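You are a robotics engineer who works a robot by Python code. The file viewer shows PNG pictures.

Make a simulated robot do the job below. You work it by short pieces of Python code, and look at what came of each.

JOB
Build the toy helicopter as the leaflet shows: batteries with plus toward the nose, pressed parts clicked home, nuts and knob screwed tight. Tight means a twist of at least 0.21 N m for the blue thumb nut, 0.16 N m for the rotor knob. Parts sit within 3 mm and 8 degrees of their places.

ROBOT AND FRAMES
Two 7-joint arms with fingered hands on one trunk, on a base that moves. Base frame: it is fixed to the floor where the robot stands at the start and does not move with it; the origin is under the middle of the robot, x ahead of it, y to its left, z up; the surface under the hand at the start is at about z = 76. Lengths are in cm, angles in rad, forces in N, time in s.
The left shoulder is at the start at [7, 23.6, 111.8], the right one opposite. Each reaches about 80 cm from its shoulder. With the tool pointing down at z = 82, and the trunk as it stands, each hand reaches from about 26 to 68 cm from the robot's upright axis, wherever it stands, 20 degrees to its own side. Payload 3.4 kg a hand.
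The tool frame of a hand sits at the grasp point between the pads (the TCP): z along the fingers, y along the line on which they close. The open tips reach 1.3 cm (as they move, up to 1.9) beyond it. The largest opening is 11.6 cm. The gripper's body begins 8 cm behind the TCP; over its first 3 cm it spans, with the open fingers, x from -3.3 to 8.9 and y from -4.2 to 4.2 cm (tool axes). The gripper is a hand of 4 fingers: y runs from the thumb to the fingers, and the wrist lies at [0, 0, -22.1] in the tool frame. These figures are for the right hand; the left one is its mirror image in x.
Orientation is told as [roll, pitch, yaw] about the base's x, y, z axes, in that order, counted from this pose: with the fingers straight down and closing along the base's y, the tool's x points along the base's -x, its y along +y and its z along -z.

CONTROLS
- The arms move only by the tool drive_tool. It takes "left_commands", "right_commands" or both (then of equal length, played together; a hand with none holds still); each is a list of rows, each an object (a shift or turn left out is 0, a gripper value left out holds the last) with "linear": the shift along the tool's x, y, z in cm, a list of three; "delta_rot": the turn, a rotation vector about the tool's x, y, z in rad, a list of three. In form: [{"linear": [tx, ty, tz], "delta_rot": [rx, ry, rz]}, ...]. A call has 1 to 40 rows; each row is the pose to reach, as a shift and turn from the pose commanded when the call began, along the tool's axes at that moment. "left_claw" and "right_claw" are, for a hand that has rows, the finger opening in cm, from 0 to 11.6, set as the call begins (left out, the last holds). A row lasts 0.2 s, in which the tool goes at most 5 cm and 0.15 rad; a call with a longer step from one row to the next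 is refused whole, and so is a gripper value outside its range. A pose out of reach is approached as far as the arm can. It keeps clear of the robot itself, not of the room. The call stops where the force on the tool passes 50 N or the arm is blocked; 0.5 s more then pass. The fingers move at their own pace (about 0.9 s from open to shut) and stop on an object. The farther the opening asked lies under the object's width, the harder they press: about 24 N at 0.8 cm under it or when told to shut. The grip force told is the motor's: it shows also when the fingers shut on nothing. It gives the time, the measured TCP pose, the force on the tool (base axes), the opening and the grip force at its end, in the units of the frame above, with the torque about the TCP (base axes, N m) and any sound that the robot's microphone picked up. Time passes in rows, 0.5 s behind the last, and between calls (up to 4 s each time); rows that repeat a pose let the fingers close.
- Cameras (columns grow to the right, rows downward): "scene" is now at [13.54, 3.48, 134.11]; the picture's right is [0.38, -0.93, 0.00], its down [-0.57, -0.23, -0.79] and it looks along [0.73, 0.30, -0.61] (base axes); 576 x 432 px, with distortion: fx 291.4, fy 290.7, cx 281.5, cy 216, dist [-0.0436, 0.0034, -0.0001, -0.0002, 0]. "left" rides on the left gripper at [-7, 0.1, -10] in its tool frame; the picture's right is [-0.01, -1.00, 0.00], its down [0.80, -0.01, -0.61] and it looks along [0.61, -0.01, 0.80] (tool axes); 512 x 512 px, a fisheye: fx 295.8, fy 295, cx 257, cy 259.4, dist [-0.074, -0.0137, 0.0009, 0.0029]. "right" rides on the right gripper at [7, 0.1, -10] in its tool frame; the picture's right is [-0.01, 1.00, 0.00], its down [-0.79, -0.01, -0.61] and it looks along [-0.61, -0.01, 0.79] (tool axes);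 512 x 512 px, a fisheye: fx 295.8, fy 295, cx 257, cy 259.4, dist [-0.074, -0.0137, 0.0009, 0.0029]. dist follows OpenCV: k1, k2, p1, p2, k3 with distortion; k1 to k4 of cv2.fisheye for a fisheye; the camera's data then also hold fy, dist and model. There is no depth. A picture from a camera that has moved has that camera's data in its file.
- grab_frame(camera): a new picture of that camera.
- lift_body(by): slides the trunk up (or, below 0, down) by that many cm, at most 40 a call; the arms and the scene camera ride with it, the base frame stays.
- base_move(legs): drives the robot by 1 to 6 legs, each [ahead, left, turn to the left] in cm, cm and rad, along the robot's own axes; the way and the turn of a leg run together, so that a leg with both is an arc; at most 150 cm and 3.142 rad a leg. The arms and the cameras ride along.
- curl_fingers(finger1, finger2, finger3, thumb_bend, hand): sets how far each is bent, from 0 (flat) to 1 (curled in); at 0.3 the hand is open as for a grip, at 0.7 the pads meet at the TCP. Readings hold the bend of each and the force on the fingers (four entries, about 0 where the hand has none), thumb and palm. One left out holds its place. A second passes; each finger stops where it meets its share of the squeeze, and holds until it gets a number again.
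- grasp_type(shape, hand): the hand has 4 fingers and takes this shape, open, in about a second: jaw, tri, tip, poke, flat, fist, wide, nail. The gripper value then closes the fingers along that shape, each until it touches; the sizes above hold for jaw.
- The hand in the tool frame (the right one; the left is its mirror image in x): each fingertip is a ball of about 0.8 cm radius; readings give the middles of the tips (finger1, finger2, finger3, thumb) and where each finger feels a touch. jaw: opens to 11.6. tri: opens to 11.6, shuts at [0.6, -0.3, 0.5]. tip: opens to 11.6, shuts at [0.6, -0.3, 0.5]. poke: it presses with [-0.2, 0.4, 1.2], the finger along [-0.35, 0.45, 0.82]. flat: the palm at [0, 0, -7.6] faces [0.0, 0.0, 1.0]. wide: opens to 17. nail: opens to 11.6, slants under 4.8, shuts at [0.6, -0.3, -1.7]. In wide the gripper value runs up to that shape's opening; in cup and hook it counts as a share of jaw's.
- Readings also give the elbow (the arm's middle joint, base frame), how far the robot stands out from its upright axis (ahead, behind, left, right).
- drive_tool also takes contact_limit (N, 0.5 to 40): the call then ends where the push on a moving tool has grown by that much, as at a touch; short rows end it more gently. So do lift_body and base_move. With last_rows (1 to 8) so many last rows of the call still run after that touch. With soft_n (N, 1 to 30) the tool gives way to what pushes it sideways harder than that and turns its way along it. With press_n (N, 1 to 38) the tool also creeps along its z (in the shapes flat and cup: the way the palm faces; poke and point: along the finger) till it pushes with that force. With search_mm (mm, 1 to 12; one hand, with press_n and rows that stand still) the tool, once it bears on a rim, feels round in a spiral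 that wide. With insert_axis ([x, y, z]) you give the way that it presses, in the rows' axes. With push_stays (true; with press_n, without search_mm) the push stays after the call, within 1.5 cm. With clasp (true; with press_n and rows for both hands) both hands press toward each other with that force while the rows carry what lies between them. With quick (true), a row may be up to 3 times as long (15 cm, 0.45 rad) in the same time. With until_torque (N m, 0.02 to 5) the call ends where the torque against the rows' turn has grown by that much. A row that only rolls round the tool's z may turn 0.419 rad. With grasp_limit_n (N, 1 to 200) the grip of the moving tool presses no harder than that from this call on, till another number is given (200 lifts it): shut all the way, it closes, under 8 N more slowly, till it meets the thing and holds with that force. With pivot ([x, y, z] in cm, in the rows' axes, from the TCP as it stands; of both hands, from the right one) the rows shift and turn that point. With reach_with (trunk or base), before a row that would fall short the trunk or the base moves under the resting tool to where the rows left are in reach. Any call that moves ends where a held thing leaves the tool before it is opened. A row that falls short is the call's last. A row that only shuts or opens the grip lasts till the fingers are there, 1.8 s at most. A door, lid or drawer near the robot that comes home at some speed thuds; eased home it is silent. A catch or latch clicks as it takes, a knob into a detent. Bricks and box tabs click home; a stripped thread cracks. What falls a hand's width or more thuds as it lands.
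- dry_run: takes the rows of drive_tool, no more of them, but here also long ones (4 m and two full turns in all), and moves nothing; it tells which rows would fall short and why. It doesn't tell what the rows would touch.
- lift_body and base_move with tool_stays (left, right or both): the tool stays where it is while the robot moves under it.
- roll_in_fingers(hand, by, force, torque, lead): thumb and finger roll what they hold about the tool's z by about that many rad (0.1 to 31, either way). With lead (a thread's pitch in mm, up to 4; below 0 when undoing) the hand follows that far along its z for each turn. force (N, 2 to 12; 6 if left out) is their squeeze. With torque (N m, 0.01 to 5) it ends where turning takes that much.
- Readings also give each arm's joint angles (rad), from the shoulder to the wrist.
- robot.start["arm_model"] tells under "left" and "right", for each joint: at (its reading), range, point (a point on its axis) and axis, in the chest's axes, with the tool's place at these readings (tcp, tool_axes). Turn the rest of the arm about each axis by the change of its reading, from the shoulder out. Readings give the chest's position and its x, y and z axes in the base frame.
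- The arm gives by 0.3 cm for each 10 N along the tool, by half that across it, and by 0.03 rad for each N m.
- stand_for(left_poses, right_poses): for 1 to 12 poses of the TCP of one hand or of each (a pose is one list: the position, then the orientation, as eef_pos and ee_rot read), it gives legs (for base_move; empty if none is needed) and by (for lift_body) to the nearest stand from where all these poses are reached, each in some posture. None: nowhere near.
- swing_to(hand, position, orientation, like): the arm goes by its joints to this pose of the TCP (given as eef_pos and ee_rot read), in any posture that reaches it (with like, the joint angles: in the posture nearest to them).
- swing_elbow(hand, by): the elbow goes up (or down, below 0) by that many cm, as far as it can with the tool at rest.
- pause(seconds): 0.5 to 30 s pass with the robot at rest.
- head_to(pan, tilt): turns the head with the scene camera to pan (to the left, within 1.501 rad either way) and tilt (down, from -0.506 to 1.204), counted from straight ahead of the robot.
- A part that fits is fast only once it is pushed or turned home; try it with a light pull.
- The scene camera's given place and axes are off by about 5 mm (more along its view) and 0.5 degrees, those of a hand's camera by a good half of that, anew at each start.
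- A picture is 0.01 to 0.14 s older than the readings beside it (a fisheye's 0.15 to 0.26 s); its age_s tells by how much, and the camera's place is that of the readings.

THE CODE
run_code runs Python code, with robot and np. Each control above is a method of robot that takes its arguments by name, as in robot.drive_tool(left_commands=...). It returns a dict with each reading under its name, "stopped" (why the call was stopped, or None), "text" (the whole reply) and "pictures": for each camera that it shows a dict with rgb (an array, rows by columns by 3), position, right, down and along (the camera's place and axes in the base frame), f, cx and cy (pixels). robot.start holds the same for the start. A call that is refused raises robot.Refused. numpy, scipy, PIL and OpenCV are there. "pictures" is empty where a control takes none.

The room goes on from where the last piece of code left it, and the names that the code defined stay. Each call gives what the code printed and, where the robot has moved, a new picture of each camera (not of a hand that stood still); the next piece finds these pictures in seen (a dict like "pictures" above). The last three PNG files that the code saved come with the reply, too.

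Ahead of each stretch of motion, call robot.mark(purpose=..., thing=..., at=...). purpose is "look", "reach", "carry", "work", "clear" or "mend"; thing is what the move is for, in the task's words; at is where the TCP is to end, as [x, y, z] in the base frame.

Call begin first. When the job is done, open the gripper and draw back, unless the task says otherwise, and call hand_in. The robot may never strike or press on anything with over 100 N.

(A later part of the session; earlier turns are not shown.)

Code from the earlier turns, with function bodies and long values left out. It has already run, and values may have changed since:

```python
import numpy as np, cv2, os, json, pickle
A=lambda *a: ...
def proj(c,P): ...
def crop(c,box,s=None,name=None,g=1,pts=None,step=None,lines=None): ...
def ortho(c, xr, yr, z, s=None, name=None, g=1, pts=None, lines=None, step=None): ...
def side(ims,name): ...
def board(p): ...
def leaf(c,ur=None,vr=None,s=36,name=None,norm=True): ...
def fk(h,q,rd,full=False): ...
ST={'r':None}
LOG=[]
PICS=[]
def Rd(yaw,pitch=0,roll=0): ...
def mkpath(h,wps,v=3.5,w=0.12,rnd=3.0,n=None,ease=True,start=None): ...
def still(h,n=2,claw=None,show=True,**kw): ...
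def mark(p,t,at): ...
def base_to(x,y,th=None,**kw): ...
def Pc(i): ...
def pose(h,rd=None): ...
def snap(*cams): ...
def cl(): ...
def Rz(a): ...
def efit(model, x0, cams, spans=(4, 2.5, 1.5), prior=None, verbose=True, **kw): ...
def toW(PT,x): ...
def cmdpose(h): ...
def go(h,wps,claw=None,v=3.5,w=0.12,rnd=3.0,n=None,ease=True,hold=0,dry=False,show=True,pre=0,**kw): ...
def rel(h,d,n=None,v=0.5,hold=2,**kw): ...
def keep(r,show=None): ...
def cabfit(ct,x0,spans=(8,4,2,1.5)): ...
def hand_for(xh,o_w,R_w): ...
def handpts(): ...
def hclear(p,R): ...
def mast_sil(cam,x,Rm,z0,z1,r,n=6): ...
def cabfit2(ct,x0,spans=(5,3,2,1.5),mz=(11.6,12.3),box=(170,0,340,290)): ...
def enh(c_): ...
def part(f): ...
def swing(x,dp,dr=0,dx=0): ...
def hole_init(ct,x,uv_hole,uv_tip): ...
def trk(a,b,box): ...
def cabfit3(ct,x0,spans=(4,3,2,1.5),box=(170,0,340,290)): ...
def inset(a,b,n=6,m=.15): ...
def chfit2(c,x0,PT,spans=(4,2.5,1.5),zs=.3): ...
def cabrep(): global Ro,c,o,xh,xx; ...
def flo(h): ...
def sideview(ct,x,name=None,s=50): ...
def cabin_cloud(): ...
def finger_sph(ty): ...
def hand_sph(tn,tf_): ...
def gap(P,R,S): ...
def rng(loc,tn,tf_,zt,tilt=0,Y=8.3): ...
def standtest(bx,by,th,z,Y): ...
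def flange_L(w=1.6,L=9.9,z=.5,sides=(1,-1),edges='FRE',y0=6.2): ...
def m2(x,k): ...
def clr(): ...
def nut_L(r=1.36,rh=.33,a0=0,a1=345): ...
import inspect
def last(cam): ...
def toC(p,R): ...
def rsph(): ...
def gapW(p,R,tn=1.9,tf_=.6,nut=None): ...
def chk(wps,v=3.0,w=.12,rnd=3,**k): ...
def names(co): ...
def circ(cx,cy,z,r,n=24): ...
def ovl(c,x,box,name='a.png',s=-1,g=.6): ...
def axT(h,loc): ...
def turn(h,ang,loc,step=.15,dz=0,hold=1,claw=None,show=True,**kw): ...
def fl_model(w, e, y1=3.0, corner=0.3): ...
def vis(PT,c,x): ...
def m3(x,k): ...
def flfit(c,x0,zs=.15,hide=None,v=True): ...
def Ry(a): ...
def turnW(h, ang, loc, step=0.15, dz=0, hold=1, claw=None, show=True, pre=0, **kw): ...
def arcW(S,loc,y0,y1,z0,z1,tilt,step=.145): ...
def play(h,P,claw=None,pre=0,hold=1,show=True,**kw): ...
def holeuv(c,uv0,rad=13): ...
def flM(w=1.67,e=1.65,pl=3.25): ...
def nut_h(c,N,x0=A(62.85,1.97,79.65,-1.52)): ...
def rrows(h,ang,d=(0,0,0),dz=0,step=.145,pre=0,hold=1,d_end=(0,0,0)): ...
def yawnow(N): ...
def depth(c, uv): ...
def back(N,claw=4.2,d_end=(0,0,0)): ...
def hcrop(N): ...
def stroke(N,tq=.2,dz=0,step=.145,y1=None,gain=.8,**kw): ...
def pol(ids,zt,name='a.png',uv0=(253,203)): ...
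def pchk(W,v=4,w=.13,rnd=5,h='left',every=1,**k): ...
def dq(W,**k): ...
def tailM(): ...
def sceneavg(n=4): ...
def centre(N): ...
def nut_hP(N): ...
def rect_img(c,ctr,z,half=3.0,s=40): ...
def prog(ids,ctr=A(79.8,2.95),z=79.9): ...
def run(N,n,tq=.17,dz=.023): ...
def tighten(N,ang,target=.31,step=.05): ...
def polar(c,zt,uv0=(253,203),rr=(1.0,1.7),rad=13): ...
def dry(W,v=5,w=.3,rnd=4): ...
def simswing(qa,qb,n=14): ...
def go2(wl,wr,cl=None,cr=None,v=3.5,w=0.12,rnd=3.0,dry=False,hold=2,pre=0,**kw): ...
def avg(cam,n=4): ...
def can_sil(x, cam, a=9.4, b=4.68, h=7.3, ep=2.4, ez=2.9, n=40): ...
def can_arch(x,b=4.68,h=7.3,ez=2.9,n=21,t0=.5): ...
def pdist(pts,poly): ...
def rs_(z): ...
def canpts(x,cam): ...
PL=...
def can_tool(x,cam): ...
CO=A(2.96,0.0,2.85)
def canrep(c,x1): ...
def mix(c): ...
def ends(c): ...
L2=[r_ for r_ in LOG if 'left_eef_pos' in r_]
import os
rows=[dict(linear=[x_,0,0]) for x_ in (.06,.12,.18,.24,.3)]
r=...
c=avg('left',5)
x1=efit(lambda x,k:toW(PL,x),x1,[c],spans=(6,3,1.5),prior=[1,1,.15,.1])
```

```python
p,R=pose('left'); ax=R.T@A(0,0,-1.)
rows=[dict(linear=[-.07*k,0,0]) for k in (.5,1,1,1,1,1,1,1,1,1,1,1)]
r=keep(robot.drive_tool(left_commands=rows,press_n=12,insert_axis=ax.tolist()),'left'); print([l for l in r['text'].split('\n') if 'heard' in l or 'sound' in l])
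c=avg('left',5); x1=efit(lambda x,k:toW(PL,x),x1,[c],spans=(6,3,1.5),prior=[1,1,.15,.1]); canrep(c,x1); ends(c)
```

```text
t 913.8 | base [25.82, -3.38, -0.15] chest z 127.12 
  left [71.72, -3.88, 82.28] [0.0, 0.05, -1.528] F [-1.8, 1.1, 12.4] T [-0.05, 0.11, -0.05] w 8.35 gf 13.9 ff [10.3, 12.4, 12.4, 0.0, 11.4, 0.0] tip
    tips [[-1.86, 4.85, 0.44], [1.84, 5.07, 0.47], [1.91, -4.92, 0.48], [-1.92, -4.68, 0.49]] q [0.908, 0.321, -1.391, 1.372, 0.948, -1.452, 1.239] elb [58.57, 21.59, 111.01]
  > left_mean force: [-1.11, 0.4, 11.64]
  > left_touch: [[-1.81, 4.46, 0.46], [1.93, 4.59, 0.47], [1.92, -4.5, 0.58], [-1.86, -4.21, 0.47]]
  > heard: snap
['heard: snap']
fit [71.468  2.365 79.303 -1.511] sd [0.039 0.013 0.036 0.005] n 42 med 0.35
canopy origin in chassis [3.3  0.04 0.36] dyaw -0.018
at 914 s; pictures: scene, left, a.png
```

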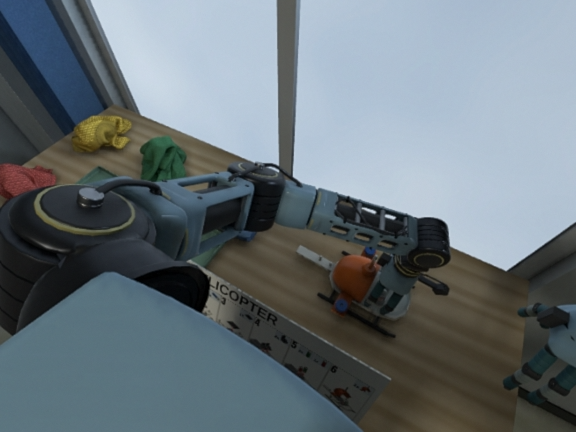

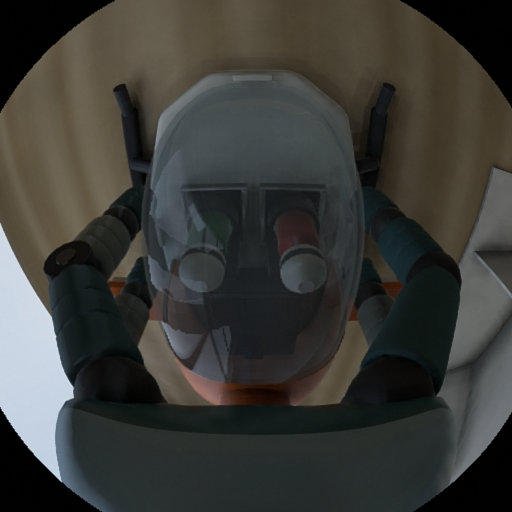

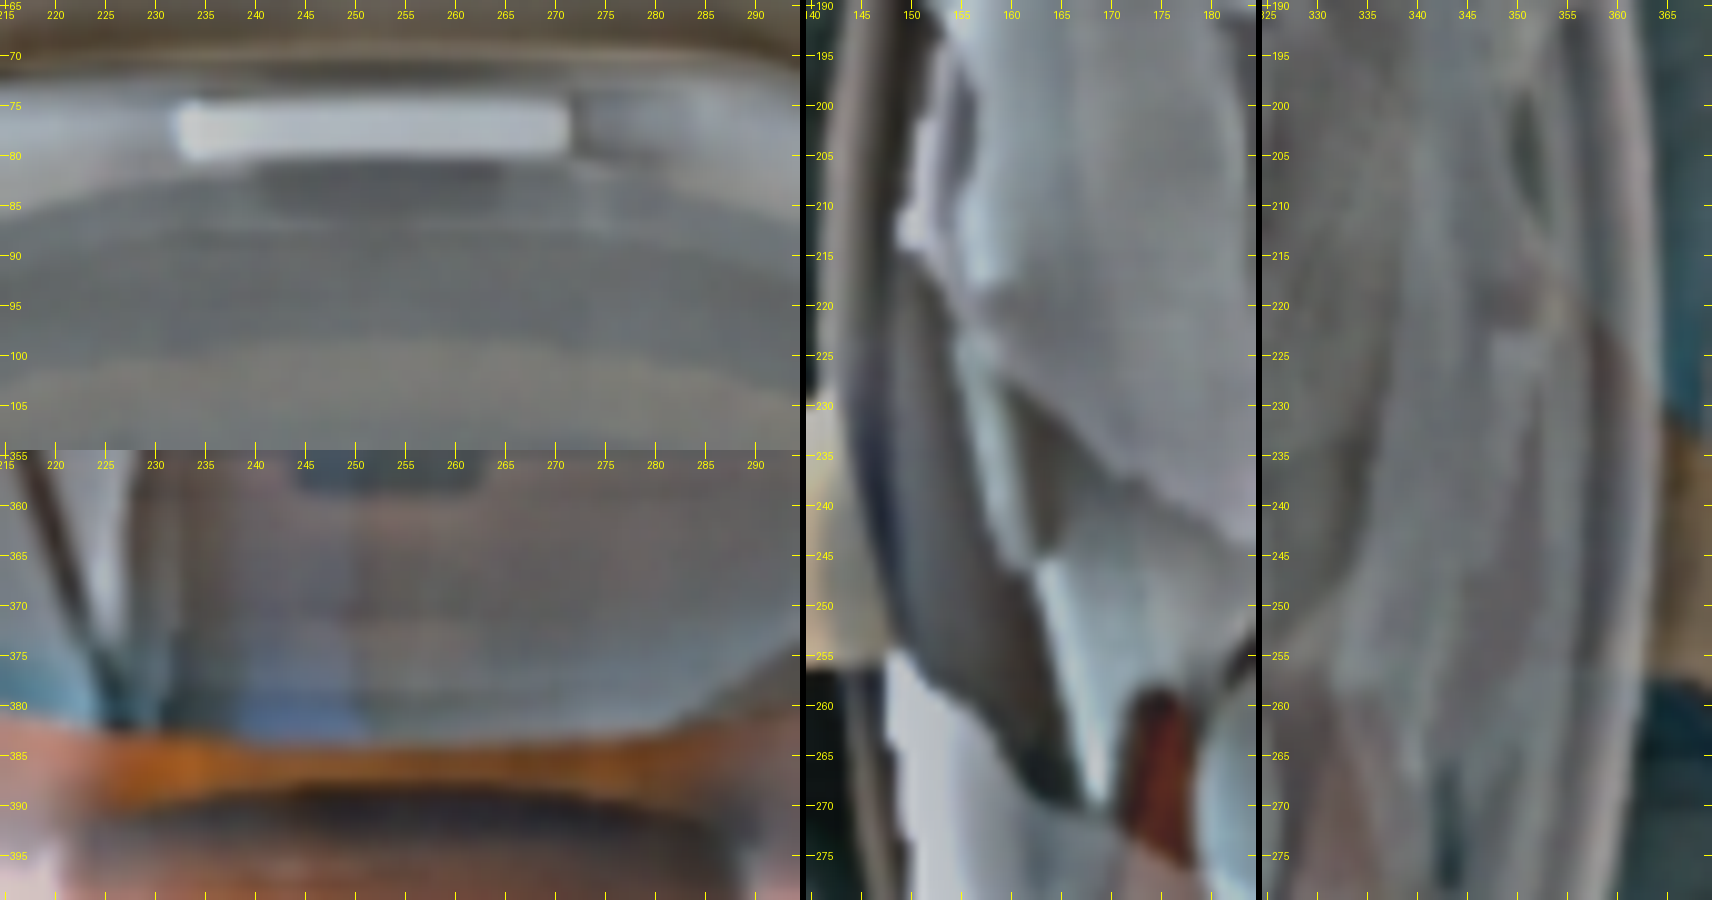

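```python
p,R=pose('left'); ax=R.T@A(0,0,1.)
rows=[dict(linear=(ax*z).tolist()) for z in (.2,.4,.52,.6,.6,.6)]
r=keep(robot.drive_tool(left_commands=rows),'left')
cand=[]
for i in range(75,len(PICS)):
    if PICS[i]['cam']!='left': continue
    ci=Pc(i); ok=0
    for Pw in (A(40,58,77.5),A(39.5,67,77.5),A(39,75,77.5)):
        d_=Pw-A(ci['position']); uv=proj(ci,Pw); ok+= (d_@A(ci['along'])>0 and np.linalg.norm(d_)<42 and np.hypot(uv[0]-256,uv[1]-256)<250 and uv[1]<395)
    if ok==3: cand.append(i); print(i,A(ci['position']).round(1),proj(ci,A(39.5,67,77.5)).round())
```

```text
t 915.7 | base [25.82, -3.38, -0.15] chest z 127.21 
  left [71.69, -3.86, 82.31] [-0.003, 0.047, -1.528] F [-0.5, -1.5, -3.7] T [-0.12, 0.07, 0.09] w 8.5 gf 13.8 ff [10.4, 12.1, 11.9, 0.0, 11.7, 0.0] tip
    tips [[-1.86, 4.85, 0.44], [1.84, 5.07, 0.47], [1.84, -5.15, 0.46], [-1.83, -4.73, 0.47]] q [0.908, 0.326, -1.389, 1.384, 0.946, -1.456, 1.246] elb [58.58, 21.85, 111.46]
  > left_mean force: [-0.83, -0.59, -3.44]
  > left_touch: [[-1.84, 4.47, 0.58], [1.82, 4.63, 0.55], [1.82, -4.43, 0.61], [-1.79, -4.23, 0.51]]
81 [45.5 48.2 97.8] [ 57. 194.]
115 [ 41.   91.  102.8] [221. 285.]
116 [42.4 90.6 95.5] [205. 333.]
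117 [42.4 90.6 94.9] [204. 339.]
118 [42.6 90.7 95. ] [204. 335.]
330 [ 44.5  41.3 100.5] [417. 266.]
331 [ 44.5  41.3 100.5] [417. 266.]
332 [ 44.5  41.3 100.5] [417. 266.]
333 [ 44.5  41.3 100.5] [417. 266.]
334 [45.4 41.1 89.4] [439. 351.]
335 [45.4 41.1 89.4] [439. 351.]
336 [45.4 41.1 89.4] [439. 351.]
337 [45.4 41.1 89.4] [439. 350.]
338 [45.4 41.1 89.4] [439. 350.]
339 [45.4 41.1 89.4] [439. 350.]
340 [45.4 41.  92.3] [430. 328.]
341 [45.4 41.  92.3] [430. 328.]
at 916 s; pictures: scene
```

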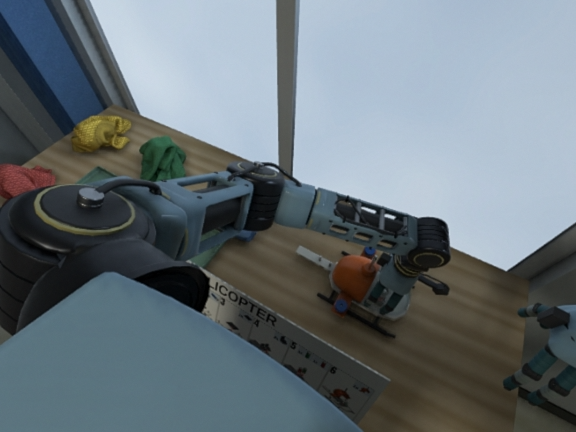

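```python
side([ortho(Pc(i),(33,50),(54,82),77.5,s=28,step=2,g=.7) for i in (81,115)],'a.png')
side([crop(Pc(81),(10,150,130,260),s=7,g=.7),crop(Pc(115),(180,210,260,340),s=6,g=.7)],'b.png')
```

```text
at 916 s; pictures: a.png, b.png
```

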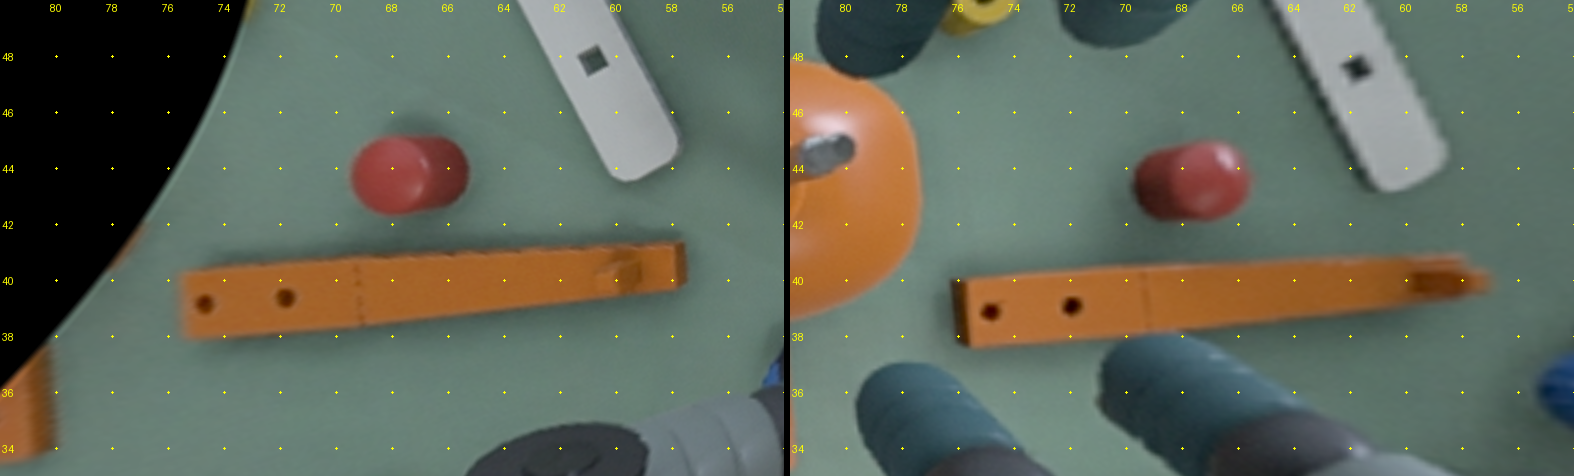

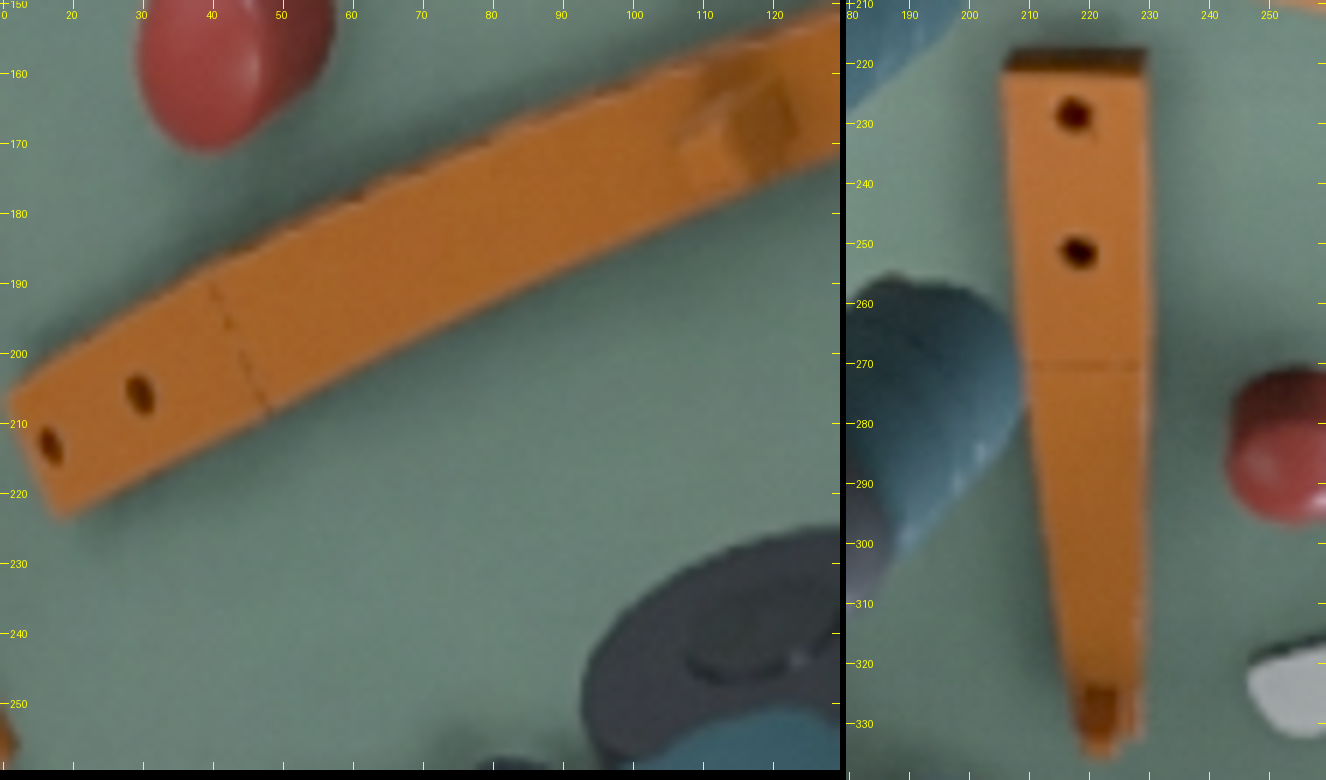

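```python
p,R=pose('left'); RB=Rd(1.64); HB=A(39.25,71.7,84.5)
W=[(p+A(0,0,-.15),R),(p+A(0,-.5,7),R),(A(72,-4,97),Rd(-1.45)),(A(71,15,98),Rd(-.9)),(A(62,44,94),Rd(.1)),(A(47,66,90),Rd(1.2)),(HB,RB)]
pchk(W,tn=6,tf_=6,v=4.3,w=.14)
print(dry(W+[(HB-A(0,0,6.7),RB)],v=6))
print(dry(W+[(HB-A(0,0,6.7),RB),(HB+A(0,0,3),RB),(A(52,60,90),Rd(.8)),(A(66,42,90),Rd(-.4)),(A(71,20,90),Rd(-1.3)),(A(71,12,88),Rd(-1.52)),(A(71,12,81),Rd(-1.52))],v=9,w=.45))
```

```text
leaflet hand/arm, cabin: [(18.4, 14.1, 1.3), (18.1, 15.2, 3.0), (17.1, 16.3, 5.4), (16.7, 17.0, 5.2), (16.5, 17.0, 5.9), (16.3, 16.8, 5.1), (16.3, 16.7, 6.0), (16.3, 17.2, 8.2), (15.9, 18.6, 11.2), (15.4, 20.2, 13.9), (14.8, 21.3, 16.0), (14.4, 21.9, 18.6), (14.0, 22.1, 21.5), (13.8, 22.2, 24.9), (13.6, 22.5, 28.5), (14.0, 22.9, 32.0), (14.6, 23.4, 35.2), (15.6, 24.1, 37.9), (17.1, 25.0, 40.8), (19.0, 26.3, 43.8), (21.3, 26.4, 47.0), (23.9, 26.4, 50.3), (26.7, 26.4, 53.7), (29.2, 26.4, 56.9), (31.2, 26.4, 59.9), (33.2, 26.0, 62.9), (34.5, 25.7, 65.1), (35.1, 25.8, 66.0)]
q end [ 1.17  1.76 -2.57  0.87  2.86 -0.76  1.82]
dry 28 every row is in reach
(21, 'left hand would fall short: row 19, 20, 21 (row 19: the arm is stretched; short by 1.1 cm and 0.0 rad; the last pose is in reach with the trunk moved by -5.0 cm; with reach_with the robot looks for a place from which the rows are in reach)')
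(25, 'left hand would fall short: row 13 (row 13: the arm is stretched; short by 0.9 cm and 0.017 rad; another posture of the arm reaches the last pose; with reach_with the robot looks for a place from which the rows are in reach)')
at 916 s; pictures: scene
```

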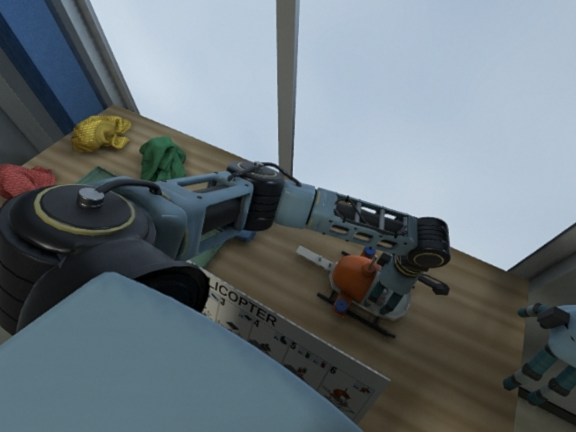

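```python
bs=[]
for r_ in LOG:
    b=r_.get('robot x, y, heading')
    if b and (not bs or np.abs(A(b)-bs[-1]).max()>.3 or abs(b[2]-bs[-1][2])>.03): bs.append(A(b)); print(r_['time_s'],b,r_['chest position'][2],(r_['stopped'] or '')[:80])
TG={'boom':(39.25,71.7,77.8),'nutB':(36,54,77.8),'stab':(47.7,61.3,77.5),'fin':(57.5,74.7,79),'spacer':(50.6,75.2,78),'knob':(44,67.5,78),'bl1':(55,57,77.5),'bl2':(30.2,68.9,77.5),'mast':(71.6,.6,91),'mastHi':(71.6,.6,100),'tail':(71,14.4,82),'peg':(70.4,25,82),'rim':(42.7,89,77.9)}
def shoulder(bx,by,th,z,s=1): return A(bx,by,z)+Rz(th)@A(7.4,s*23.6,0)
print(fk('left',ST['r']['left_joint angles'],ST['r'],True)[2][1],shoulder(25.82,-3.38,-.15,127.2))
for st in ((25.82,-3.38,-.15),(25,8,0),(25,10,0),(25,12,0),(25,10,-.1),(25,12,-.15),(24.5,14,-.1)):
    S_=shoulder(*st,127.2); print(st,{k:int(round(np.linalg.norm(A(v)+A(0,0,22.1)-S_))) for k,v in TG.items()},'right',round(np.linalg.norm(A(72,0,105)-shoulder(*st,127.2,-1))))
```

```text
0.0 [-0.33, -0.27, 0.003] 111.94 
7.5 [18.11, 10.01, -0.001] 124.97 
21.6 [21.03, -2.54, -0.008] 124.8 
46.3 [20.99, 13.93, 0.003] 129.79 
63.6 [20.69, -2.66, -0.002] 129.61 
79.2 [23.02, 22.55, -0.001] 129.66 
93.2 [23.09, -0.71, 0.002] 129.61 
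132.5 [13.96, 53.44, 0.005] 129.52 
159.0 [12.2, 35.98, -0.0] 129.59 
167.4 [22.97, -0.61, 0.011] 129.63 
189.6 [19.49, 34.6, 0.003] 129.61 
198.3 [22.9, -0.44, -0.008] 129.52 
223.6 [19.08, 34.79, 0.0] 129.74 
232.4 [23.18, -0.53, -0.005] 129.47 
251.3 [19.0, 34.9, 0.011] 129.6 
262.1 [22.65, -0.76, -0.001] 129.46 
302.7 [25.82, -3.38, -0.15] 129.44 
[ 36.587  18.936 127.252] [ 36.664  18.849 127.2  ]
(25.82, -3.38, -0.15) {'boom': 60, 'nutB': 45, 'stab': 52, 'fin': 65, 'spacer': 64, 'knob': 56, 'bl1': 51, 'bl2': 58, 'mast': 42, 'mastHi': 40, 'tail': 42, 'peg': 41, 'rim': 75} right 55
(25, 8, 0) {'boom': 49, 'nutB': 35, 'stab': 43, 'fin': 56, 'spacer': 54, 'knob': 46, 'bl1': 44, 'bl2': 46, 'mast': 52, 'mastHi': 50, 'tail': 48, 'peg': 45, 'rim': 64} right 48
(25, 10, 0) {'boom': 47, 'nutB': 34, 'stab': 42, 'fin': 55, 'spacer': 53, 'knob': 45, 'bl1': 43, 'bl2': 45, 'mast': 53, 'mastHi': 51, 'tail': 49, 'peg': 45, 'rim': 63} right 47
(25, 12, 0) {'boom': 46, 'nutB': 33, 'stab': 41, 'fin': 53, 'spacer': 51, 'knob': 43, 'bl1': 42, 'bl2': 43, 'mast': 54, 'mastHi': 53, 'tail': 50, 'peg': 46, 'rim': 61} right 47
(25, 10, -0.1) {'boom': 48, 'nutB': 35, 'stab': 42, 'fin': 54, 'spacer': 53, 'knob': 45, 'bl1': 42, 'bl2': 46, 'mast': 51, 'mastHi': 49, 'tail': 47, 'peg': 43, 'rim': 63} right 50
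(25, 12, -0.15) {'boom': 46, 'nutB': 34, 'stab': 40, 'fin': 53, 'spacer': 51, 'knob': 44, 'bl1': 41, 'bl2': 45, 'mast': 51, 'mastHi': 49, 'tail': 47, 'peg': 43, 'rim': 62} right 50
(24.5, 14, -0.1) {'boom': 45, 'nutB': 32, 'stab': 39, 'fin': 52, 'spacer': 50, 'knob': 42, 'bl1': 40, 'bl2': 43, 'mast': 54, 'mastHi': 52, 'tail': 49, 'peg': 45, 'rim': 60} right 49
at 916 s; pictures: none, as the robot has not moved
```

```python
import inspect
r=ST['r']
print({k:(v if not hasattr(v,'shape') else v.shape) for k,v in r.items() if k not in('pictures','text')})
print(pose('left')); print(cmdpose('left')); print(pose('right'))
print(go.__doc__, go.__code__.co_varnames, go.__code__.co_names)
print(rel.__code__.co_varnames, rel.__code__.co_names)
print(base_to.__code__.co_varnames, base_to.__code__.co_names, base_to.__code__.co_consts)
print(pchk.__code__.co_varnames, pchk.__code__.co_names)
snap('scene','left')
```

```text
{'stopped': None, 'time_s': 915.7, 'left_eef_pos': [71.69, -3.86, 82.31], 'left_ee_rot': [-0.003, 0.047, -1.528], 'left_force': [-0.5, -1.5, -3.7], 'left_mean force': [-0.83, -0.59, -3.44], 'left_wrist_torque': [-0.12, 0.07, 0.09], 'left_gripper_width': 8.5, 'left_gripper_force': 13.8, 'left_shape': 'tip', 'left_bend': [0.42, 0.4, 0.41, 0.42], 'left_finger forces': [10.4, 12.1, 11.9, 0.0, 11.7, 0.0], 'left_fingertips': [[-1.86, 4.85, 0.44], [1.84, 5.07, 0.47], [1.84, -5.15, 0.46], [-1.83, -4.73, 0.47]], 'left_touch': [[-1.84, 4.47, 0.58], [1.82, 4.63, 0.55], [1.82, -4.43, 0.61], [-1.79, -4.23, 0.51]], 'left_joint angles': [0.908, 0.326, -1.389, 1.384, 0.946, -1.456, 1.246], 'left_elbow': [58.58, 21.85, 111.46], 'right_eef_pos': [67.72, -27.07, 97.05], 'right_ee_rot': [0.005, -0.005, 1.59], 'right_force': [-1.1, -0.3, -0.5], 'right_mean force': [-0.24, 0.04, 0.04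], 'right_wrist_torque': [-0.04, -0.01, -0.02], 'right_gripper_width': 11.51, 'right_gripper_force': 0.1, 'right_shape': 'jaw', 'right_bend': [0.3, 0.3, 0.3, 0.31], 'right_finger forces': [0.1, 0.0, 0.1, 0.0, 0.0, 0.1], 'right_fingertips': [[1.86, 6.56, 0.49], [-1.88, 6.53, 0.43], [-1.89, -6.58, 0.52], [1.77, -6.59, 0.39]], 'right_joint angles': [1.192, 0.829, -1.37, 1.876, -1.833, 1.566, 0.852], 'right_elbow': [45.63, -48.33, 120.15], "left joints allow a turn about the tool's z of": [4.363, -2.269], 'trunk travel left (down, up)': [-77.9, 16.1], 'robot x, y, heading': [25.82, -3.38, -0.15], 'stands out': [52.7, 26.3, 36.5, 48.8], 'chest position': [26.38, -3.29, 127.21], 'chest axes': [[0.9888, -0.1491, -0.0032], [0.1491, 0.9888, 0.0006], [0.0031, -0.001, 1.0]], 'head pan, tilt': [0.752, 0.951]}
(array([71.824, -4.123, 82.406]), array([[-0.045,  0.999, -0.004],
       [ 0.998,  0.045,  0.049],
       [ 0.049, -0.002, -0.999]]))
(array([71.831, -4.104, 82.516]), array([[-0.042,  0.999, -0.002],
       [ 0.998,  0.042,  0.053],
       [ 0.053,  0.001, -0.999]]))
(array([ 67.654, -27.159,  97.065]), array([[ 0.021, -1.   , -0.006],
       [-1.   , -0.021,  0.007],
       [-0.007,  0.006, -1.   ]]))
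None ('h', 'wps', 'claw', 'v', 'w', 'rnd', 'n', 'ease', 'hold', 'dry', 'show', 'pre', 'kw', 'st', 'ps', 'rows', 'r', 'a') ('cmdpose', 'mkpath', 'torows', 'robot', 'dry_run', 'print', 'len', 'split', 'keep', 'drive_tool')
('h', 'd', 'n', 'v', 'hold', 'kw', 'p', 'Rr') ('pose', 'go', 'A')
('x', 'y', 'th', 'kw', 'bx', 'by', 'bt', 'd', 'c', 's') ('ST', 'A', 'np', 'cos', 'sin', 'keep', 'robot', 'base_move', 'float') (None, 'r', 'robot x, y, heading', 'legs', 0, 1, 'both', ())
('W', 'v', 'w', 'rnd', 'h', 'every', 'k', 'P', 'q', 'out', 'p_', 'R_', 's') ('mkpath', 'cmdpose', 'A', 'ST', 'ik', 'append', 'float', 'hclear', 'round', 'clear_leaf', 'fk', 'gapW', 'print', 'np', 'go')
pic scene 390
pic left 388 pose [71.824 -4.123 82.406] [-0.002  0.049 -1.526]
at 916 s; pictures: none, as the robot has not moved
```

```python
import dis,io
def short(f):
    s=[]
    for i in dis.get_instructions(f):
        if i.opname in('RESUME','PUSH_NULL','CACHE'):continue
        s.append(f"{i.opname.replace('LOAD_','L').replace('STORE_','S')}:{i.argrepr}")
    print(f.__name__,' '.join(s));print()
for f in (base_to,go,rel,still,keep,mkpath,pchk,mark): short(f)
```

```text
ONTAINS_OP: POP_JUMP_IF_TRUE:to L19 LFAST_LFAST:L, st COMPARE_OP:bool(==) POP_JUMP_IF_FALSE:to L20 JUMP_BACKWARD:to L18 LDEREF:k LCONST:('left_mean force', 'right_mean force') CONTAINS_OP: POP_JUMP_IF_FALSE:to L21 LDEREF:k LATTR:split + NULL|self LCONST:'_' CALL: LCONST:0 BINARY_SUBSCR: LFAST:hs CONTAINS_OP: POP_JUMP_IF_FALSE:to L21 JUMP_BACKWARD:to L18 LFAST:L LATTR:strip + NULL|self CALL: TO_BOOL: POP_JUMP_IF_TRUE:to L22 JUMP_BACKWARD:to L18 LGLOBAL:print + NULL LCONST:'  >' LFAST:L LCONST:None LCONST:500 BINARY_SLICE: CALL: POP_TOP: JUMP_BACKWARD:to L18 END_FOR: POP_TOP: LFAST:r RETURN_VALUE: SWAP: POP_TOP: SWAP: SFAST:v SFAST:k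 RERAISE: SWAP: POP_TOP: SWAP: SFAST:v SFAST:k RERAISE:

mkpath LFAST:start COPY: TO_BOOL: POP_JUMP_IF_TRUE:to L1 POP_TOP: LGLOBAL:pose + NULL LFAST:h CALL: UNPACK_SEQUENCE: SFAST_SFAST:p0, Rr LFAST:p0 BUILD_LIST: SFAST_LFAST:P, Rr BUILD_LIST: SFAST:Rs LFAST:wps GET_ITER: FOR_ITER:to L9 SFAST:wp LGLOBAL:isinstance + NULL LFAST:wp LGLOBAL:tuple CALL: TO_BOOL: POP_JUMP_IF_FALSE:to L3 LFAST:wp UNPACK_SEQUENCE: SFAST_SFAST:p, R JUMP_FORWARD:to L4 LFAST:wp LCONST:None SFAST_SFAST:R, p LFAST:P LATTR:append + NULL|self LFAST:p POP_JUMP_IF_NOT_NONE:to L5 LFAST:P LCONST:-1 BINARY_SUBSCR: JUMP_FORWARD:to L6 LGLOBAL:A + NULL LFAST:p CALL: CALL: POP_TOP: LFAST:Rs LATTR:append + NULL|self LFAST:R POP_JUMP_IF_NOT_NONE:to L7 LFAST:Rs LCONST:-1 BINARY_SUBSCR: JUMP_FORWARD:to L8 LFAST:R CALL: POP_TOP: JUMP_BACKWARD:to L2 END_FOR: POP_TOP: BUILD_LIST: SFAST:dp BUILD_LIST: SFAST:dq LCONST:None SFAST:qprev LGLOBAL:range + NULL LGLOBAL:len + NULL LFAST:P CALL: LCONST:1 BINARY_OP:- CALL: GET_ITER: EXTENDED_ARG: FOR_ITER:to L13 SFAST:i LGLOBAL:Rot LATTR:from_matrix + NULL|self LFAST:Rs LFAST:i BINARY_SUBSCR: LATTR:T LFAST:Rs LFAST:i LCONST:1 BINARY_OP:+ BINARY_SUBSCR: BINARY_OP:@ CALL: LATTR:as_rotvec + NULL|self CALL: SFAST:rv LGLOBAL:max + NULL LGLOBAL:np LATTR:linalg LATTR:norm + NULL|self LFAST:P LFAST:i LCONST:1 BINARY_OP:+ BINARY_SUBSCR: LFAST:P LFAST:i BINARY_SUBSCR: BINARY_OP:- CALL: LFAST:v BINARY_OP:/ LGLOBAL:np LATTR:linalg LATTR:norm + NULL|self LFAST:rv CALL: LFAST:w BINARY_OP:/ LCONST:0.001 CALL: SFAST:L LGLOBAL:max + NULL LCONST:2 LGLOBAL:int + NULL LFAST:L LCONST:40 BINARY_OP:* CALL: CALL: SFAST:k LGLOBAL:np LATTR:arange + NULL|self LFAST:k CALL: LFAST:k BINARY_OP:/ GET_ITER: FOR_ITER:to L12 SFAST:t LFAST:dp LATTR:append + NULL|self LFAST:P LFAST:i BINARY_SUBSCR: LFAST:t LFAST:P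 LFAST:i LCONST:1 BINARY_OP:+ BINARY_SUBSCR: LFAST:P LFAST:i BINARY_SUBSCR: BINARY_OP:- BINARY_OP:* BINARY_OP:+ CALL: POP_TOP: LFAST:dq LATTR:append + NULL|self LGLOBAL:Rot LATTR:from_matrix + NULL|self LFAST:Rs LFAST:i BINARY_SUBSCR: LGLOBAL:Rot LATTR:from_rotvec + NULL|self LFAST:rv LFAST:t BINARY_OP:* CALL: LATTR:as_matrix + NULL|self CALL: BINARY_OP:@ CALL: LATTR:as_quat + NULL|self CALL: CALL: POP_TOP: JUMP_BACKWARD:to L11 END_FOR: POP_TOP: EXTENDED_ARG: JUMP_BACKWARD:to L10 END_FOR: POP_TOP: LFAST:dp LATTR:append + NULL|self LFAST:P LCONST:-1 BINARY_SUBSCR: CALL: POP_TOP: LFAST:dq LATTR:append + NULL|self LGLOBAL:Rot LATTR:from_matrix + NULL|self LFAST:Rs LCONST:-1 BINARY_SUBSCR: CALL: LATTR:as_quat + NULL|self CALL: CALL: POP_TOP: LGLOBAL:A + NULL LFAST:dp CALL: SFAST:dp LGLOBAL:A + NULL LFAST:dq CALL: SFAST:dq LGLOBAL:range + NULL LCONST:1 LGLOBAL:len + NULL LFAST:dq CALL: CALL: GET_ITER: FOR_ITER:to L16 SFAST:i LFAST:dq LFAST:i BINARY_SUBSCR: LFAST:dq LFAST:i LCONST:1 BINARY_OP:- BINARY_SUBSCR: BINARY_OP:@ LCONST:0 COMPARE_OP:bool(<) POP_JUMP_IF_TRUE:to L15 JUMP_BACKWARD:to L14 LFAST:dq LFAST:i COPY: COPY: BINARY_SUBSCR: LCONST:-1 BINARY_OP:*= SWAP: SWAP: SSUBSCR: JUMP_BACKWARD:to L14 END_FOR: POP_TOP: LGLOBAL:np LATTR:hstack + NULL|self LFAST:dp LFAST:dq BUILD_LIST: CALL: SFAST:X LGLOBAL:len + NULL LFAST:X CALL: SFAST:N LGLOBAL:int + NULL LFAST_LFAST:rnd, v BINARY_OP:/ LCONST:40 BINARY_OP:* CALL: SFAST:hw LFAST:hw LCONST:0 COMPARE_OP:bool(>) POP_JUMP_IF_FALSE:to L19 LGLOBAL:len + NULL LFAST:P CALL: LCONST:2 COMPARE_OP:bool(>) POP_JUMP_IF_FALSE:to L19 LGLOBAL:np LATTR:vstack + NULL|self LGLOBAL:np LATTR:zeros + NULL|self LCONST:7 CALL: LGLOBAL:np LATTR:cumsum + NULL|self LFAST:X LCONST:0 CALL: BUILD_LIST: CALL: SFAST:cs LFAST:X LATTR:copy + NULL|self CALL: SFAST:Y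 LGLOBAL:range + NULL LFAST:N CALL: GET_ITER: FOR_ITER:to L18 SFAST:i LGLOBAL:min + NULL LFAST:hw LFAST:i LFAST:N LCONST:1 BINARY_OP:- LFAST:i BINARY_OP:- CALL: SFAST:k LFAST:cs LFAST:i LFAST:k BINARY_OP:+ LCONST:1 BINARY_OP:+ BINARY_SUBSCR: LFAST:cs LFAST:i LFAST:k BINARY_OP:- BINARY_SUBSCR: BINARY_OP:- LCONST:2 LFAST:k BINARY_OP:* LCONST:1 BINARY_OP:+ BINARY_OP:/ LFAST:Y LFAST:i SSUBSCR: JUMP_BACKWARD:to L17 END_FOR: POP_TOP: LFAST:Y SFAST:X LFAST:N LCONST:40 BINARY_OP:/ SFAST:L LFAST:n POP_JUMP_IF_NOT_NONE:to L22 LGLOBAL:int + NULL LGLOBAL:np LATTR:ceil + NULL|self LFAST:L LFAST:ease TO_BOOL: POP_JUMP_IF_FALSE:to L20 LFAST:L LCONST:1 COMPARE_OP:bool(>) POP_JUMP_IF_FALSE:to L20 LCONST:1.5 JUMP_FORWARD:to L21 LCONST:0 BINARY_OP:+ CALL: CALL: SFAST:n LGLOBAL:max + NULL LCONST:1 LFAST:n CALL: SFAST:n LGLOBAL:np LATTR:ones + NULL|self LFAST:n CALL: SFAST:wt LFAST:ease TO_BOOL: POP_JUMP_IF_FALSE:to L25 LFAST:n LCONST:3 COMPARE_OP:bool(>=) POP_JUMP_IF_FALSE:to L25 LCONST:0.55 LFAST:wt LCONST:0 SSUBSCR: LCONST:0.3 LFAST:wt LCONST:-1 SSUBSCR: LFAST:n LCONST:3 COMPARE_OP:bool(>) POP_JUMP_IF_FALSE:to L23 LCONST:0.7 JUMP_FORWARD:to L24 LCONST:1 LFAST:wt LCONST:-2 SSUBSCR: LGLOBAL:np LATTR:cumsum + NULL|self LFAST:wt CALL: LFAST:wt LATTR:sum + NULL|self CALL: BINARY_OP:/ LFAST:N LCONST:1 BINARY_OP:- BINARY_OP:* SFAST:s BUILD_LIST: SFAST:out LFAST:s GET_ITER: FOR_ITER:to L27 SFAST:x LGLOBAL:min + NULL LGLOBAL:int + NULL LFAST:x CALL: LFAST:N LCONST:2 BINARY_OP:- CALL: SFAST:i LFAST:X LFAST:i BINARY_SUBSCR: LFAST:x LFAST:i BINARY_OP:- LFAST:X LFAST:i LCONST:1 BINARY_OP:+ BINARY_SUBSCR: LFAST:X LFAST:i BINARY_SUBSCR: BINARY_OP:- BINARY_OP:* BINARY_OP:+ SFAST:y LFAST:out LATTR:append + NULL|self LFAST:y LCONST:None LCONST:3 BINARY_SLICE: LGLOBAL:Rot LATTR:from_quat + NULL|self LFAST:y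 LCONST:3 LCONST:None BINARY_SLICE: CALL: LATTR:as_matrix + NULL|self CALL: BUILD_TUPLE: CALL: POP_TOP: JUMP_BACKWARD:to L26 END_FOR: POP_TOP: LFAST:out RETURN_VALUE:

pchk LGLOBAL:mkpath + NULL LFAST_LFAST:h, W LFAST_LFAST:v, w LFAST:rnd LGLOBAL:cmdpose + NULL LFAST:h CALL: LCONST:('start',) CALL_KW: SFAST:P LGLOBAL:A + NULL LGLOBAL:ST LCONST:'r' BINARY_SUBSCR: LFAST:h LCONST:'_joint angles' BINARY_OP:+ BINARY_SUBSCR: CALL: SFAST:q BUILD_LIST: SFAST:out LFAST:P LCONST:None LCONST:None LFAST:every BUILD_SLICE: BINARY_SUBSCR: GET_ITER: FOR_ITER:to L2 UNPACK_SEQUENCE: SFAST_SFAST:p_, R_ LGLOBAL:ik + NULL LFAST_LFAST:h, p_ LFAST_LFAST:R_, q CALL: SFAST_LFAST:s, s LCONST:0 BINARY_SUBSCR: SFAST_LFAST:q, out LATTR:append + NULL|self LGLOBAL:float + NULL LGLOBAL:hclear + NULL LFAST_LFAST:p_, R_ CALL: CALL: LGLOBAL:round + NULL LGLOBAL:float + NULL LGLOBAL:clear_leaf + NULL LGLOBAL:fk + NULL LFAST_LFAST:h, q LGLOBAL:ST LCONST:'r' BINARY_SUBSCR: LCONST:True CALL: LCONST:2 BINARY_SUBSCR: CALL: CALL: LCONST:1 CALL: LGLOBAL:float + NULL LGLOBAL:gapW + NULL LFAST_LFAST:p_, R_ BUILD_TUPLE: BUILD_MAP: LFAST:k DICT_MERGE: CALL_FUNCTION_EX: LCONST:0 BINARY_SUBSCR: CALL: BUILD_TUPLE: CALL: POP_TOP: JUMP_BACKWARD:to L1 END_FOR: POP_TOP: LGLOBAL:print + NULL LCONST:'leaflet hand/arm, cabin:' LFAST:out CALL: POP_TOP: LGLOBAL:print + NULL LCONST:'q end' LGLOBAL:np LATTR:round + NULL|self LFAST:q LCONST:2 CALL: CALL: POP_TOP: LGLOBAL:go + NULL LFAST_LFAST:h, W LFAST_LFAST:v, w LFAST:rnd LCONST:True LCONST:('v', 'w', 'rnd', 'dry') CALL_KW: RETURN_VALUE:

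mark LGLOBAL:robot LATTR:mark + NULL|self LFAST_LFAST:p, t LFAST:at GET_ITER: LFAST_AND_CLEAR:x SWAP: BUILD_LIST: SWAP: GET_ITER: FOR_ITER:to L2 SFAST:x LGLOBAL:round + NULL LGLOBAL:float + NULL LFAST:x CALL: LCONST:1 CALL: LIST_APPEND: JUMP_BACKWARD:to L1 END_FOR: POP_TOP: SWAP: SFAST:x LCONST:('purpose', 'thing', 'at') CALL_KW: POP_TOP: RETURN_CONST:None SWAP: POP_TOP: SWAP: SFAST:x RERAISE:
at 916 s; pictures: none, as the robot has not moved
```

```python
for f in (base_to,rel,still,go): short(f)
c=sceneavg(4)
crop(c,(0,0,576,432),s=2,name='s.png')
```

```text
base_to LGLOBAL:ST LCONST:'r' BINARY_SUBSCR: LCONST:'robot x, y, heading' BINARY_SUBSCR: UNPACK_SEQUENCE: SFAST_SFAST:bx, by SFAST_LFAST:bt, th POP_JUMP_IF_NOT_NONE:to L1 LFAST:bt JUMP_FORWARD:to L2 LFAST:th SFAST:th LGLOBAL:A + NULL LFAST_LFAST:x, bx BINARY_OP:- LFAST_LFAST:y, by BINARY_OP:- CALL: SFAST:d LGLOBAL:np LATTR:cos + NULL|self LFAST:bt CALL: LGLOBAL:np LATTR:sin + NULL|self LFAST:bt CALL: SFAST_SFAST:s, c LGLOBAL:keep + NULL LGLOBAL:robot LATTR:base_move LCONST:() LCONST:'legs' LGLOBAL:float + NULL LFAST_LFAST:c, d LCONST:0 BINARY_SUBSCR: BINARY_OP:* LFAST_LFAST:s, d LCONST:1 BINARY_SUBSCR: BINARY_OP:* BINARY_OP:+ CALL: LGLOBAL:float + NULL LFAST:s UNARY_NEGATIVE: LFAST:d LCONST:0 BINARY_SUBSCR: BINARY_OP:* LFAST_LFAST:c, d LCONST:1 BINARY_SUBSCR: BINARY_OP:* BINARY_OP:+ CALL: LGLOBAL:float + NULL LFAST_LFAST:th, bt BINARY_OP:- CALL: BUILD_LIST: BUILD_LIST: BUILD_MAP: LFAST:kw DICT_MERGE: CALL_FUNCTION_EX: LCONST:'both' CALL: RETURN_VALUE:

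rel LGLOBAL:pose + NULL LFAST:h CALL: UNPACK_SEQUENCE: SFAST_SFAST:p, Rr LGLOBAL:go + NULL LFAST_LFAST:h, p LGLOBAL:A + NULL LFAST:d CALL: BINARY_OP:+ LFAST:Rr BUILD_TUPLE: BUILD_LIST: BUILD_TUPLE: LFAST_LFAST:n, v LCONST:False LFAST:hold LCONST:('n', 'v', 'ease', 'hold') BUILD_CONST_KEY_MAP: LFAST:kw DICT_MERGE: CALL_FUNCTION_EX: RETURN_VALUE:

still LFAST:h LCONST:'_commands' BINARY_OP:+ LGLOBAL:dict + NULL BUILD_LIST: LCONST:(0, 0, 0) LIST_EXTEND: BUILD_LIST: LCONST:(0, 0, 0) LIST_EXTEND: LCONST:('linear', 'delta_rot') CALL_KW: BUILD_LIST: LFAST:n BINARY_OP:* BUILD_MAP: SFAST:a LFAST:claw POP_JUMP_IF_NONE:to L1 LFAST_LFAST:claw, a LFAST:h LCONST:'_claw' BINARY_OP:+ SSUBSCR: LGLOBAL:keep + NULL LGLOBAL:robot LATTR:drive_tool LCONST:() BUILD_MAP: LFAST:a DICT_MERGE: LFAST:kw DICT_MERGE: CALL_FUNCTION_EX: LFAST:show TO_BOOL: POP_JUMP_IF_FALSE:to L2 LFAST:h CALL: RETURN_VALUE: LCONST:None CALL: RETURN_VALUE:

go LGLOBAL:cmdpose + NULL LFAST:h CALL: SFAST:st LGLOBAL:mkpath + NULL LFAST_LFAST:h, wps LFAST_LFAST:v, w LFAST_LFAST:rnd, n LFAST_LFAST:ease, st LCONST:('start',) CALL_KW: SFAST_LFAST:ps, st BUILD_LIST: LFAST:pre BINARY_OP:* LFAST:ps BINARY_OP:+ LFAST:ps LCONST:-1 BINARY_SUBSCR: BUILD_LIST: LFAST:hold BINARY_OP:* BINARY_OP:+ SFAST:ps LGLOBAL:torows + NULL LFAST_LFAST:h, ps LFAST:st LCONST:('start',) CALL_KW: SFAST:rows LFAST:dry TO_BOOL: POP_JUMP_IF_FALSE:to L1 LGLOBAL:robot LATTR:dry_run LCONST:() BUILD_MAP: LFAST:h LCONST:'_commands' BINARY_OP:+ LFAST:rows BUILD_MAP: DICT_MERGE: CALL_FUNCTION_EX: SFAST:r LGLOBAL:print + NULL LCONST:'dry' LGLOBAL:len + NULL LFAST:rows CALL: LFAST:r LCONST:'text' BINARY_SUBSCR: LATTR:split + NULL|self LCONST:'\n' CALL: LCONST:0 BINARY_SUBSCR: CALL: POP_TOP: LFAST:r RETURN_VALUE: LFAST:h LCONST:'_commands' BINARY_OP:+ LFAST:rows BUILD_MAP: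 SFAST:a LFAST:claw POP_JUMP_IF_NONE:to L2 LFAST:claw LFAST:a LFAST:h LCONST:'_claw' BINARY_OP:+ SSUBSCR: LGLOBAL:keep + NULL LGLOBAL:robot LATTR:drive_tool LCONST:() BUILD_MAP: LFAST:a DICT_MERGE: LFAST:kw DICT_MERGE: CALL_FUNCTION_EX: LFAST:show TO_BOOL: POP_JUMP_IF_FALSE:to L3 LFAST:h CALL: RETURN_VALUE: LCONST:None CALL: RETURN_VALUE:
at 916 s; pictures: s.png
```

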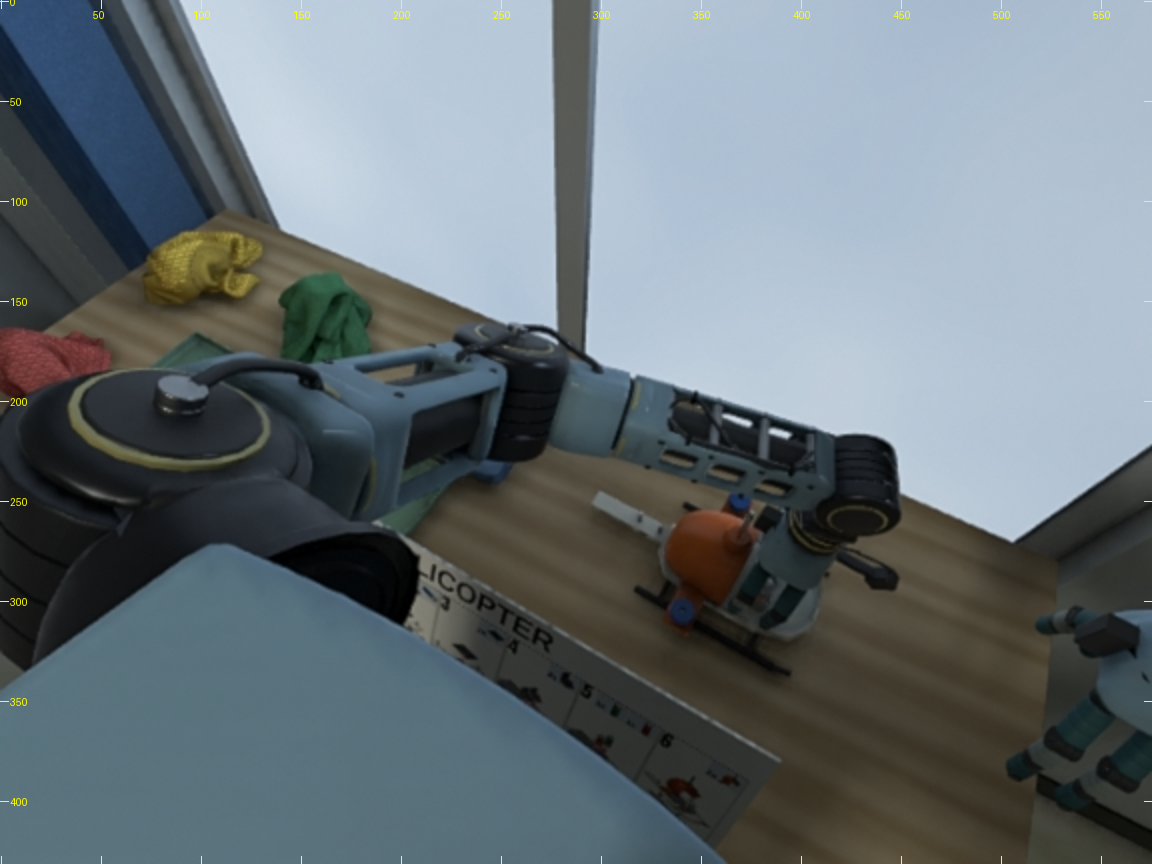

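```python
p,R=cmdpose('left')
mark('clear','canopy',[p[0],p[1]-1,97])
go('left',[(p+A([0,0,-0.2]),R)],n=1,hold=3,claw=11.0,ease=False)
r=ST['r'];print(r['left_gripper_width'],r['left_finger forces'])
```

```text
t 917.0 | base [25.82, -3.38, -0.15] chest z 127.21 
  left [71.65, -3.99, 82.24] [0.001, 0.052, -1.529] F [1.1, 0.6, 0.4] T [0.02, -0.01, -0.03] w 10.88 gf 0.1 ff [0.1, 0.0, 0.0, 0.0, 0.0, 0.0] tip
    tips [[-1.85, 6.32, 0.56], [1.94, 6.26, 0.49], [1.93, -6.27, 0.48], [-1.82, -6.33, 0.41]] q [0.906, 0.321, -1.393, 1.379, 0.941, -1.454, 1.246] elb [58.48, 21.62, 111.19]
  > left_mean force: [0.19, 0.5, 0.02]
10.88 [0.1, 0.0, 0.0, 0.0, 0.0, 0.0]
at 917 s; pictures: scene, left
```

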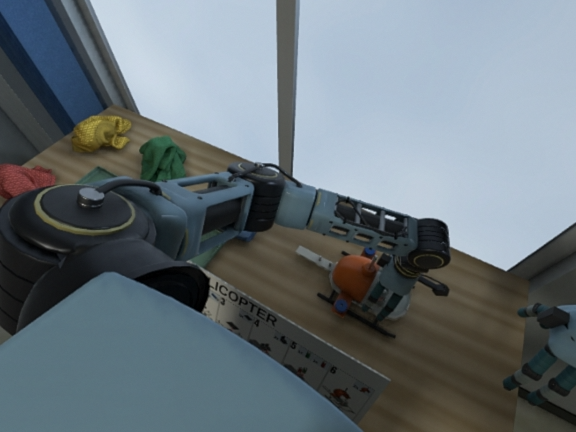

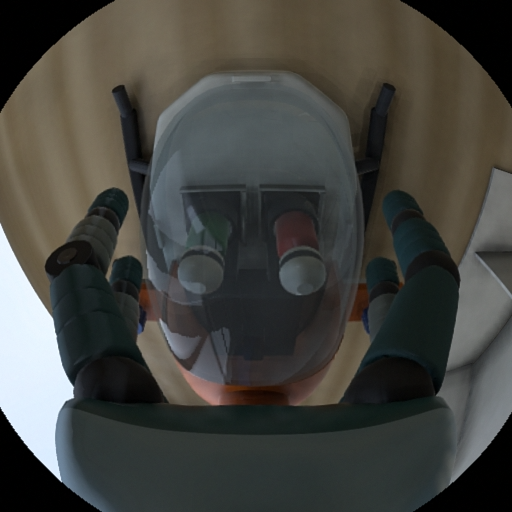

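```python
p,R=cmdpose('left')
go('left',[(A([p[0],p[1]-0.4,88]),Rd(-1.528,0.03)),(A([p[0],p[1]-0.6,98.0]),Rd(-1.52))],v=3.0,rnd=2,contact_limit=None) if False else go('left',[(A([p[0],p[1]-0.4,88]),Rd(-1.528,0.03)),(A([p[0],p[1]-0.6,98.0]),Rd(-1.52))],v=3.0,rnd=2)
print(cl())
snap('left')
```

```text
t 918.9 | base [25.82, -3.38, -0.15] chest z 127.19 
  left [71.99, -4.59, 98.05] [-0.003, 0.005, -1.523] F [-0.7, 0.3, 0.2] T [0.0, 0.02, -0.02] w 10.87 gf 0.1 ff [0.0, 0.1, 0.0, 0.1, 0.0, 0.0] tip
    tips [[-1.85, 6.32, 0.56], [1.94, 6.26, 0.49], [1.93, -6.29, 0.38], [-1.82, -6.33, 0.41]] q [1.089, 0.398, -1.213, 1.67, 1.138, -1.761, 1.347] elb [61.3, 23.71, 115.81]
17.7
pic left 396 pose [71.997 -4.846 98.072] [-0.     0.007 -1.524]
at 919 s; pictures: scene, left
```

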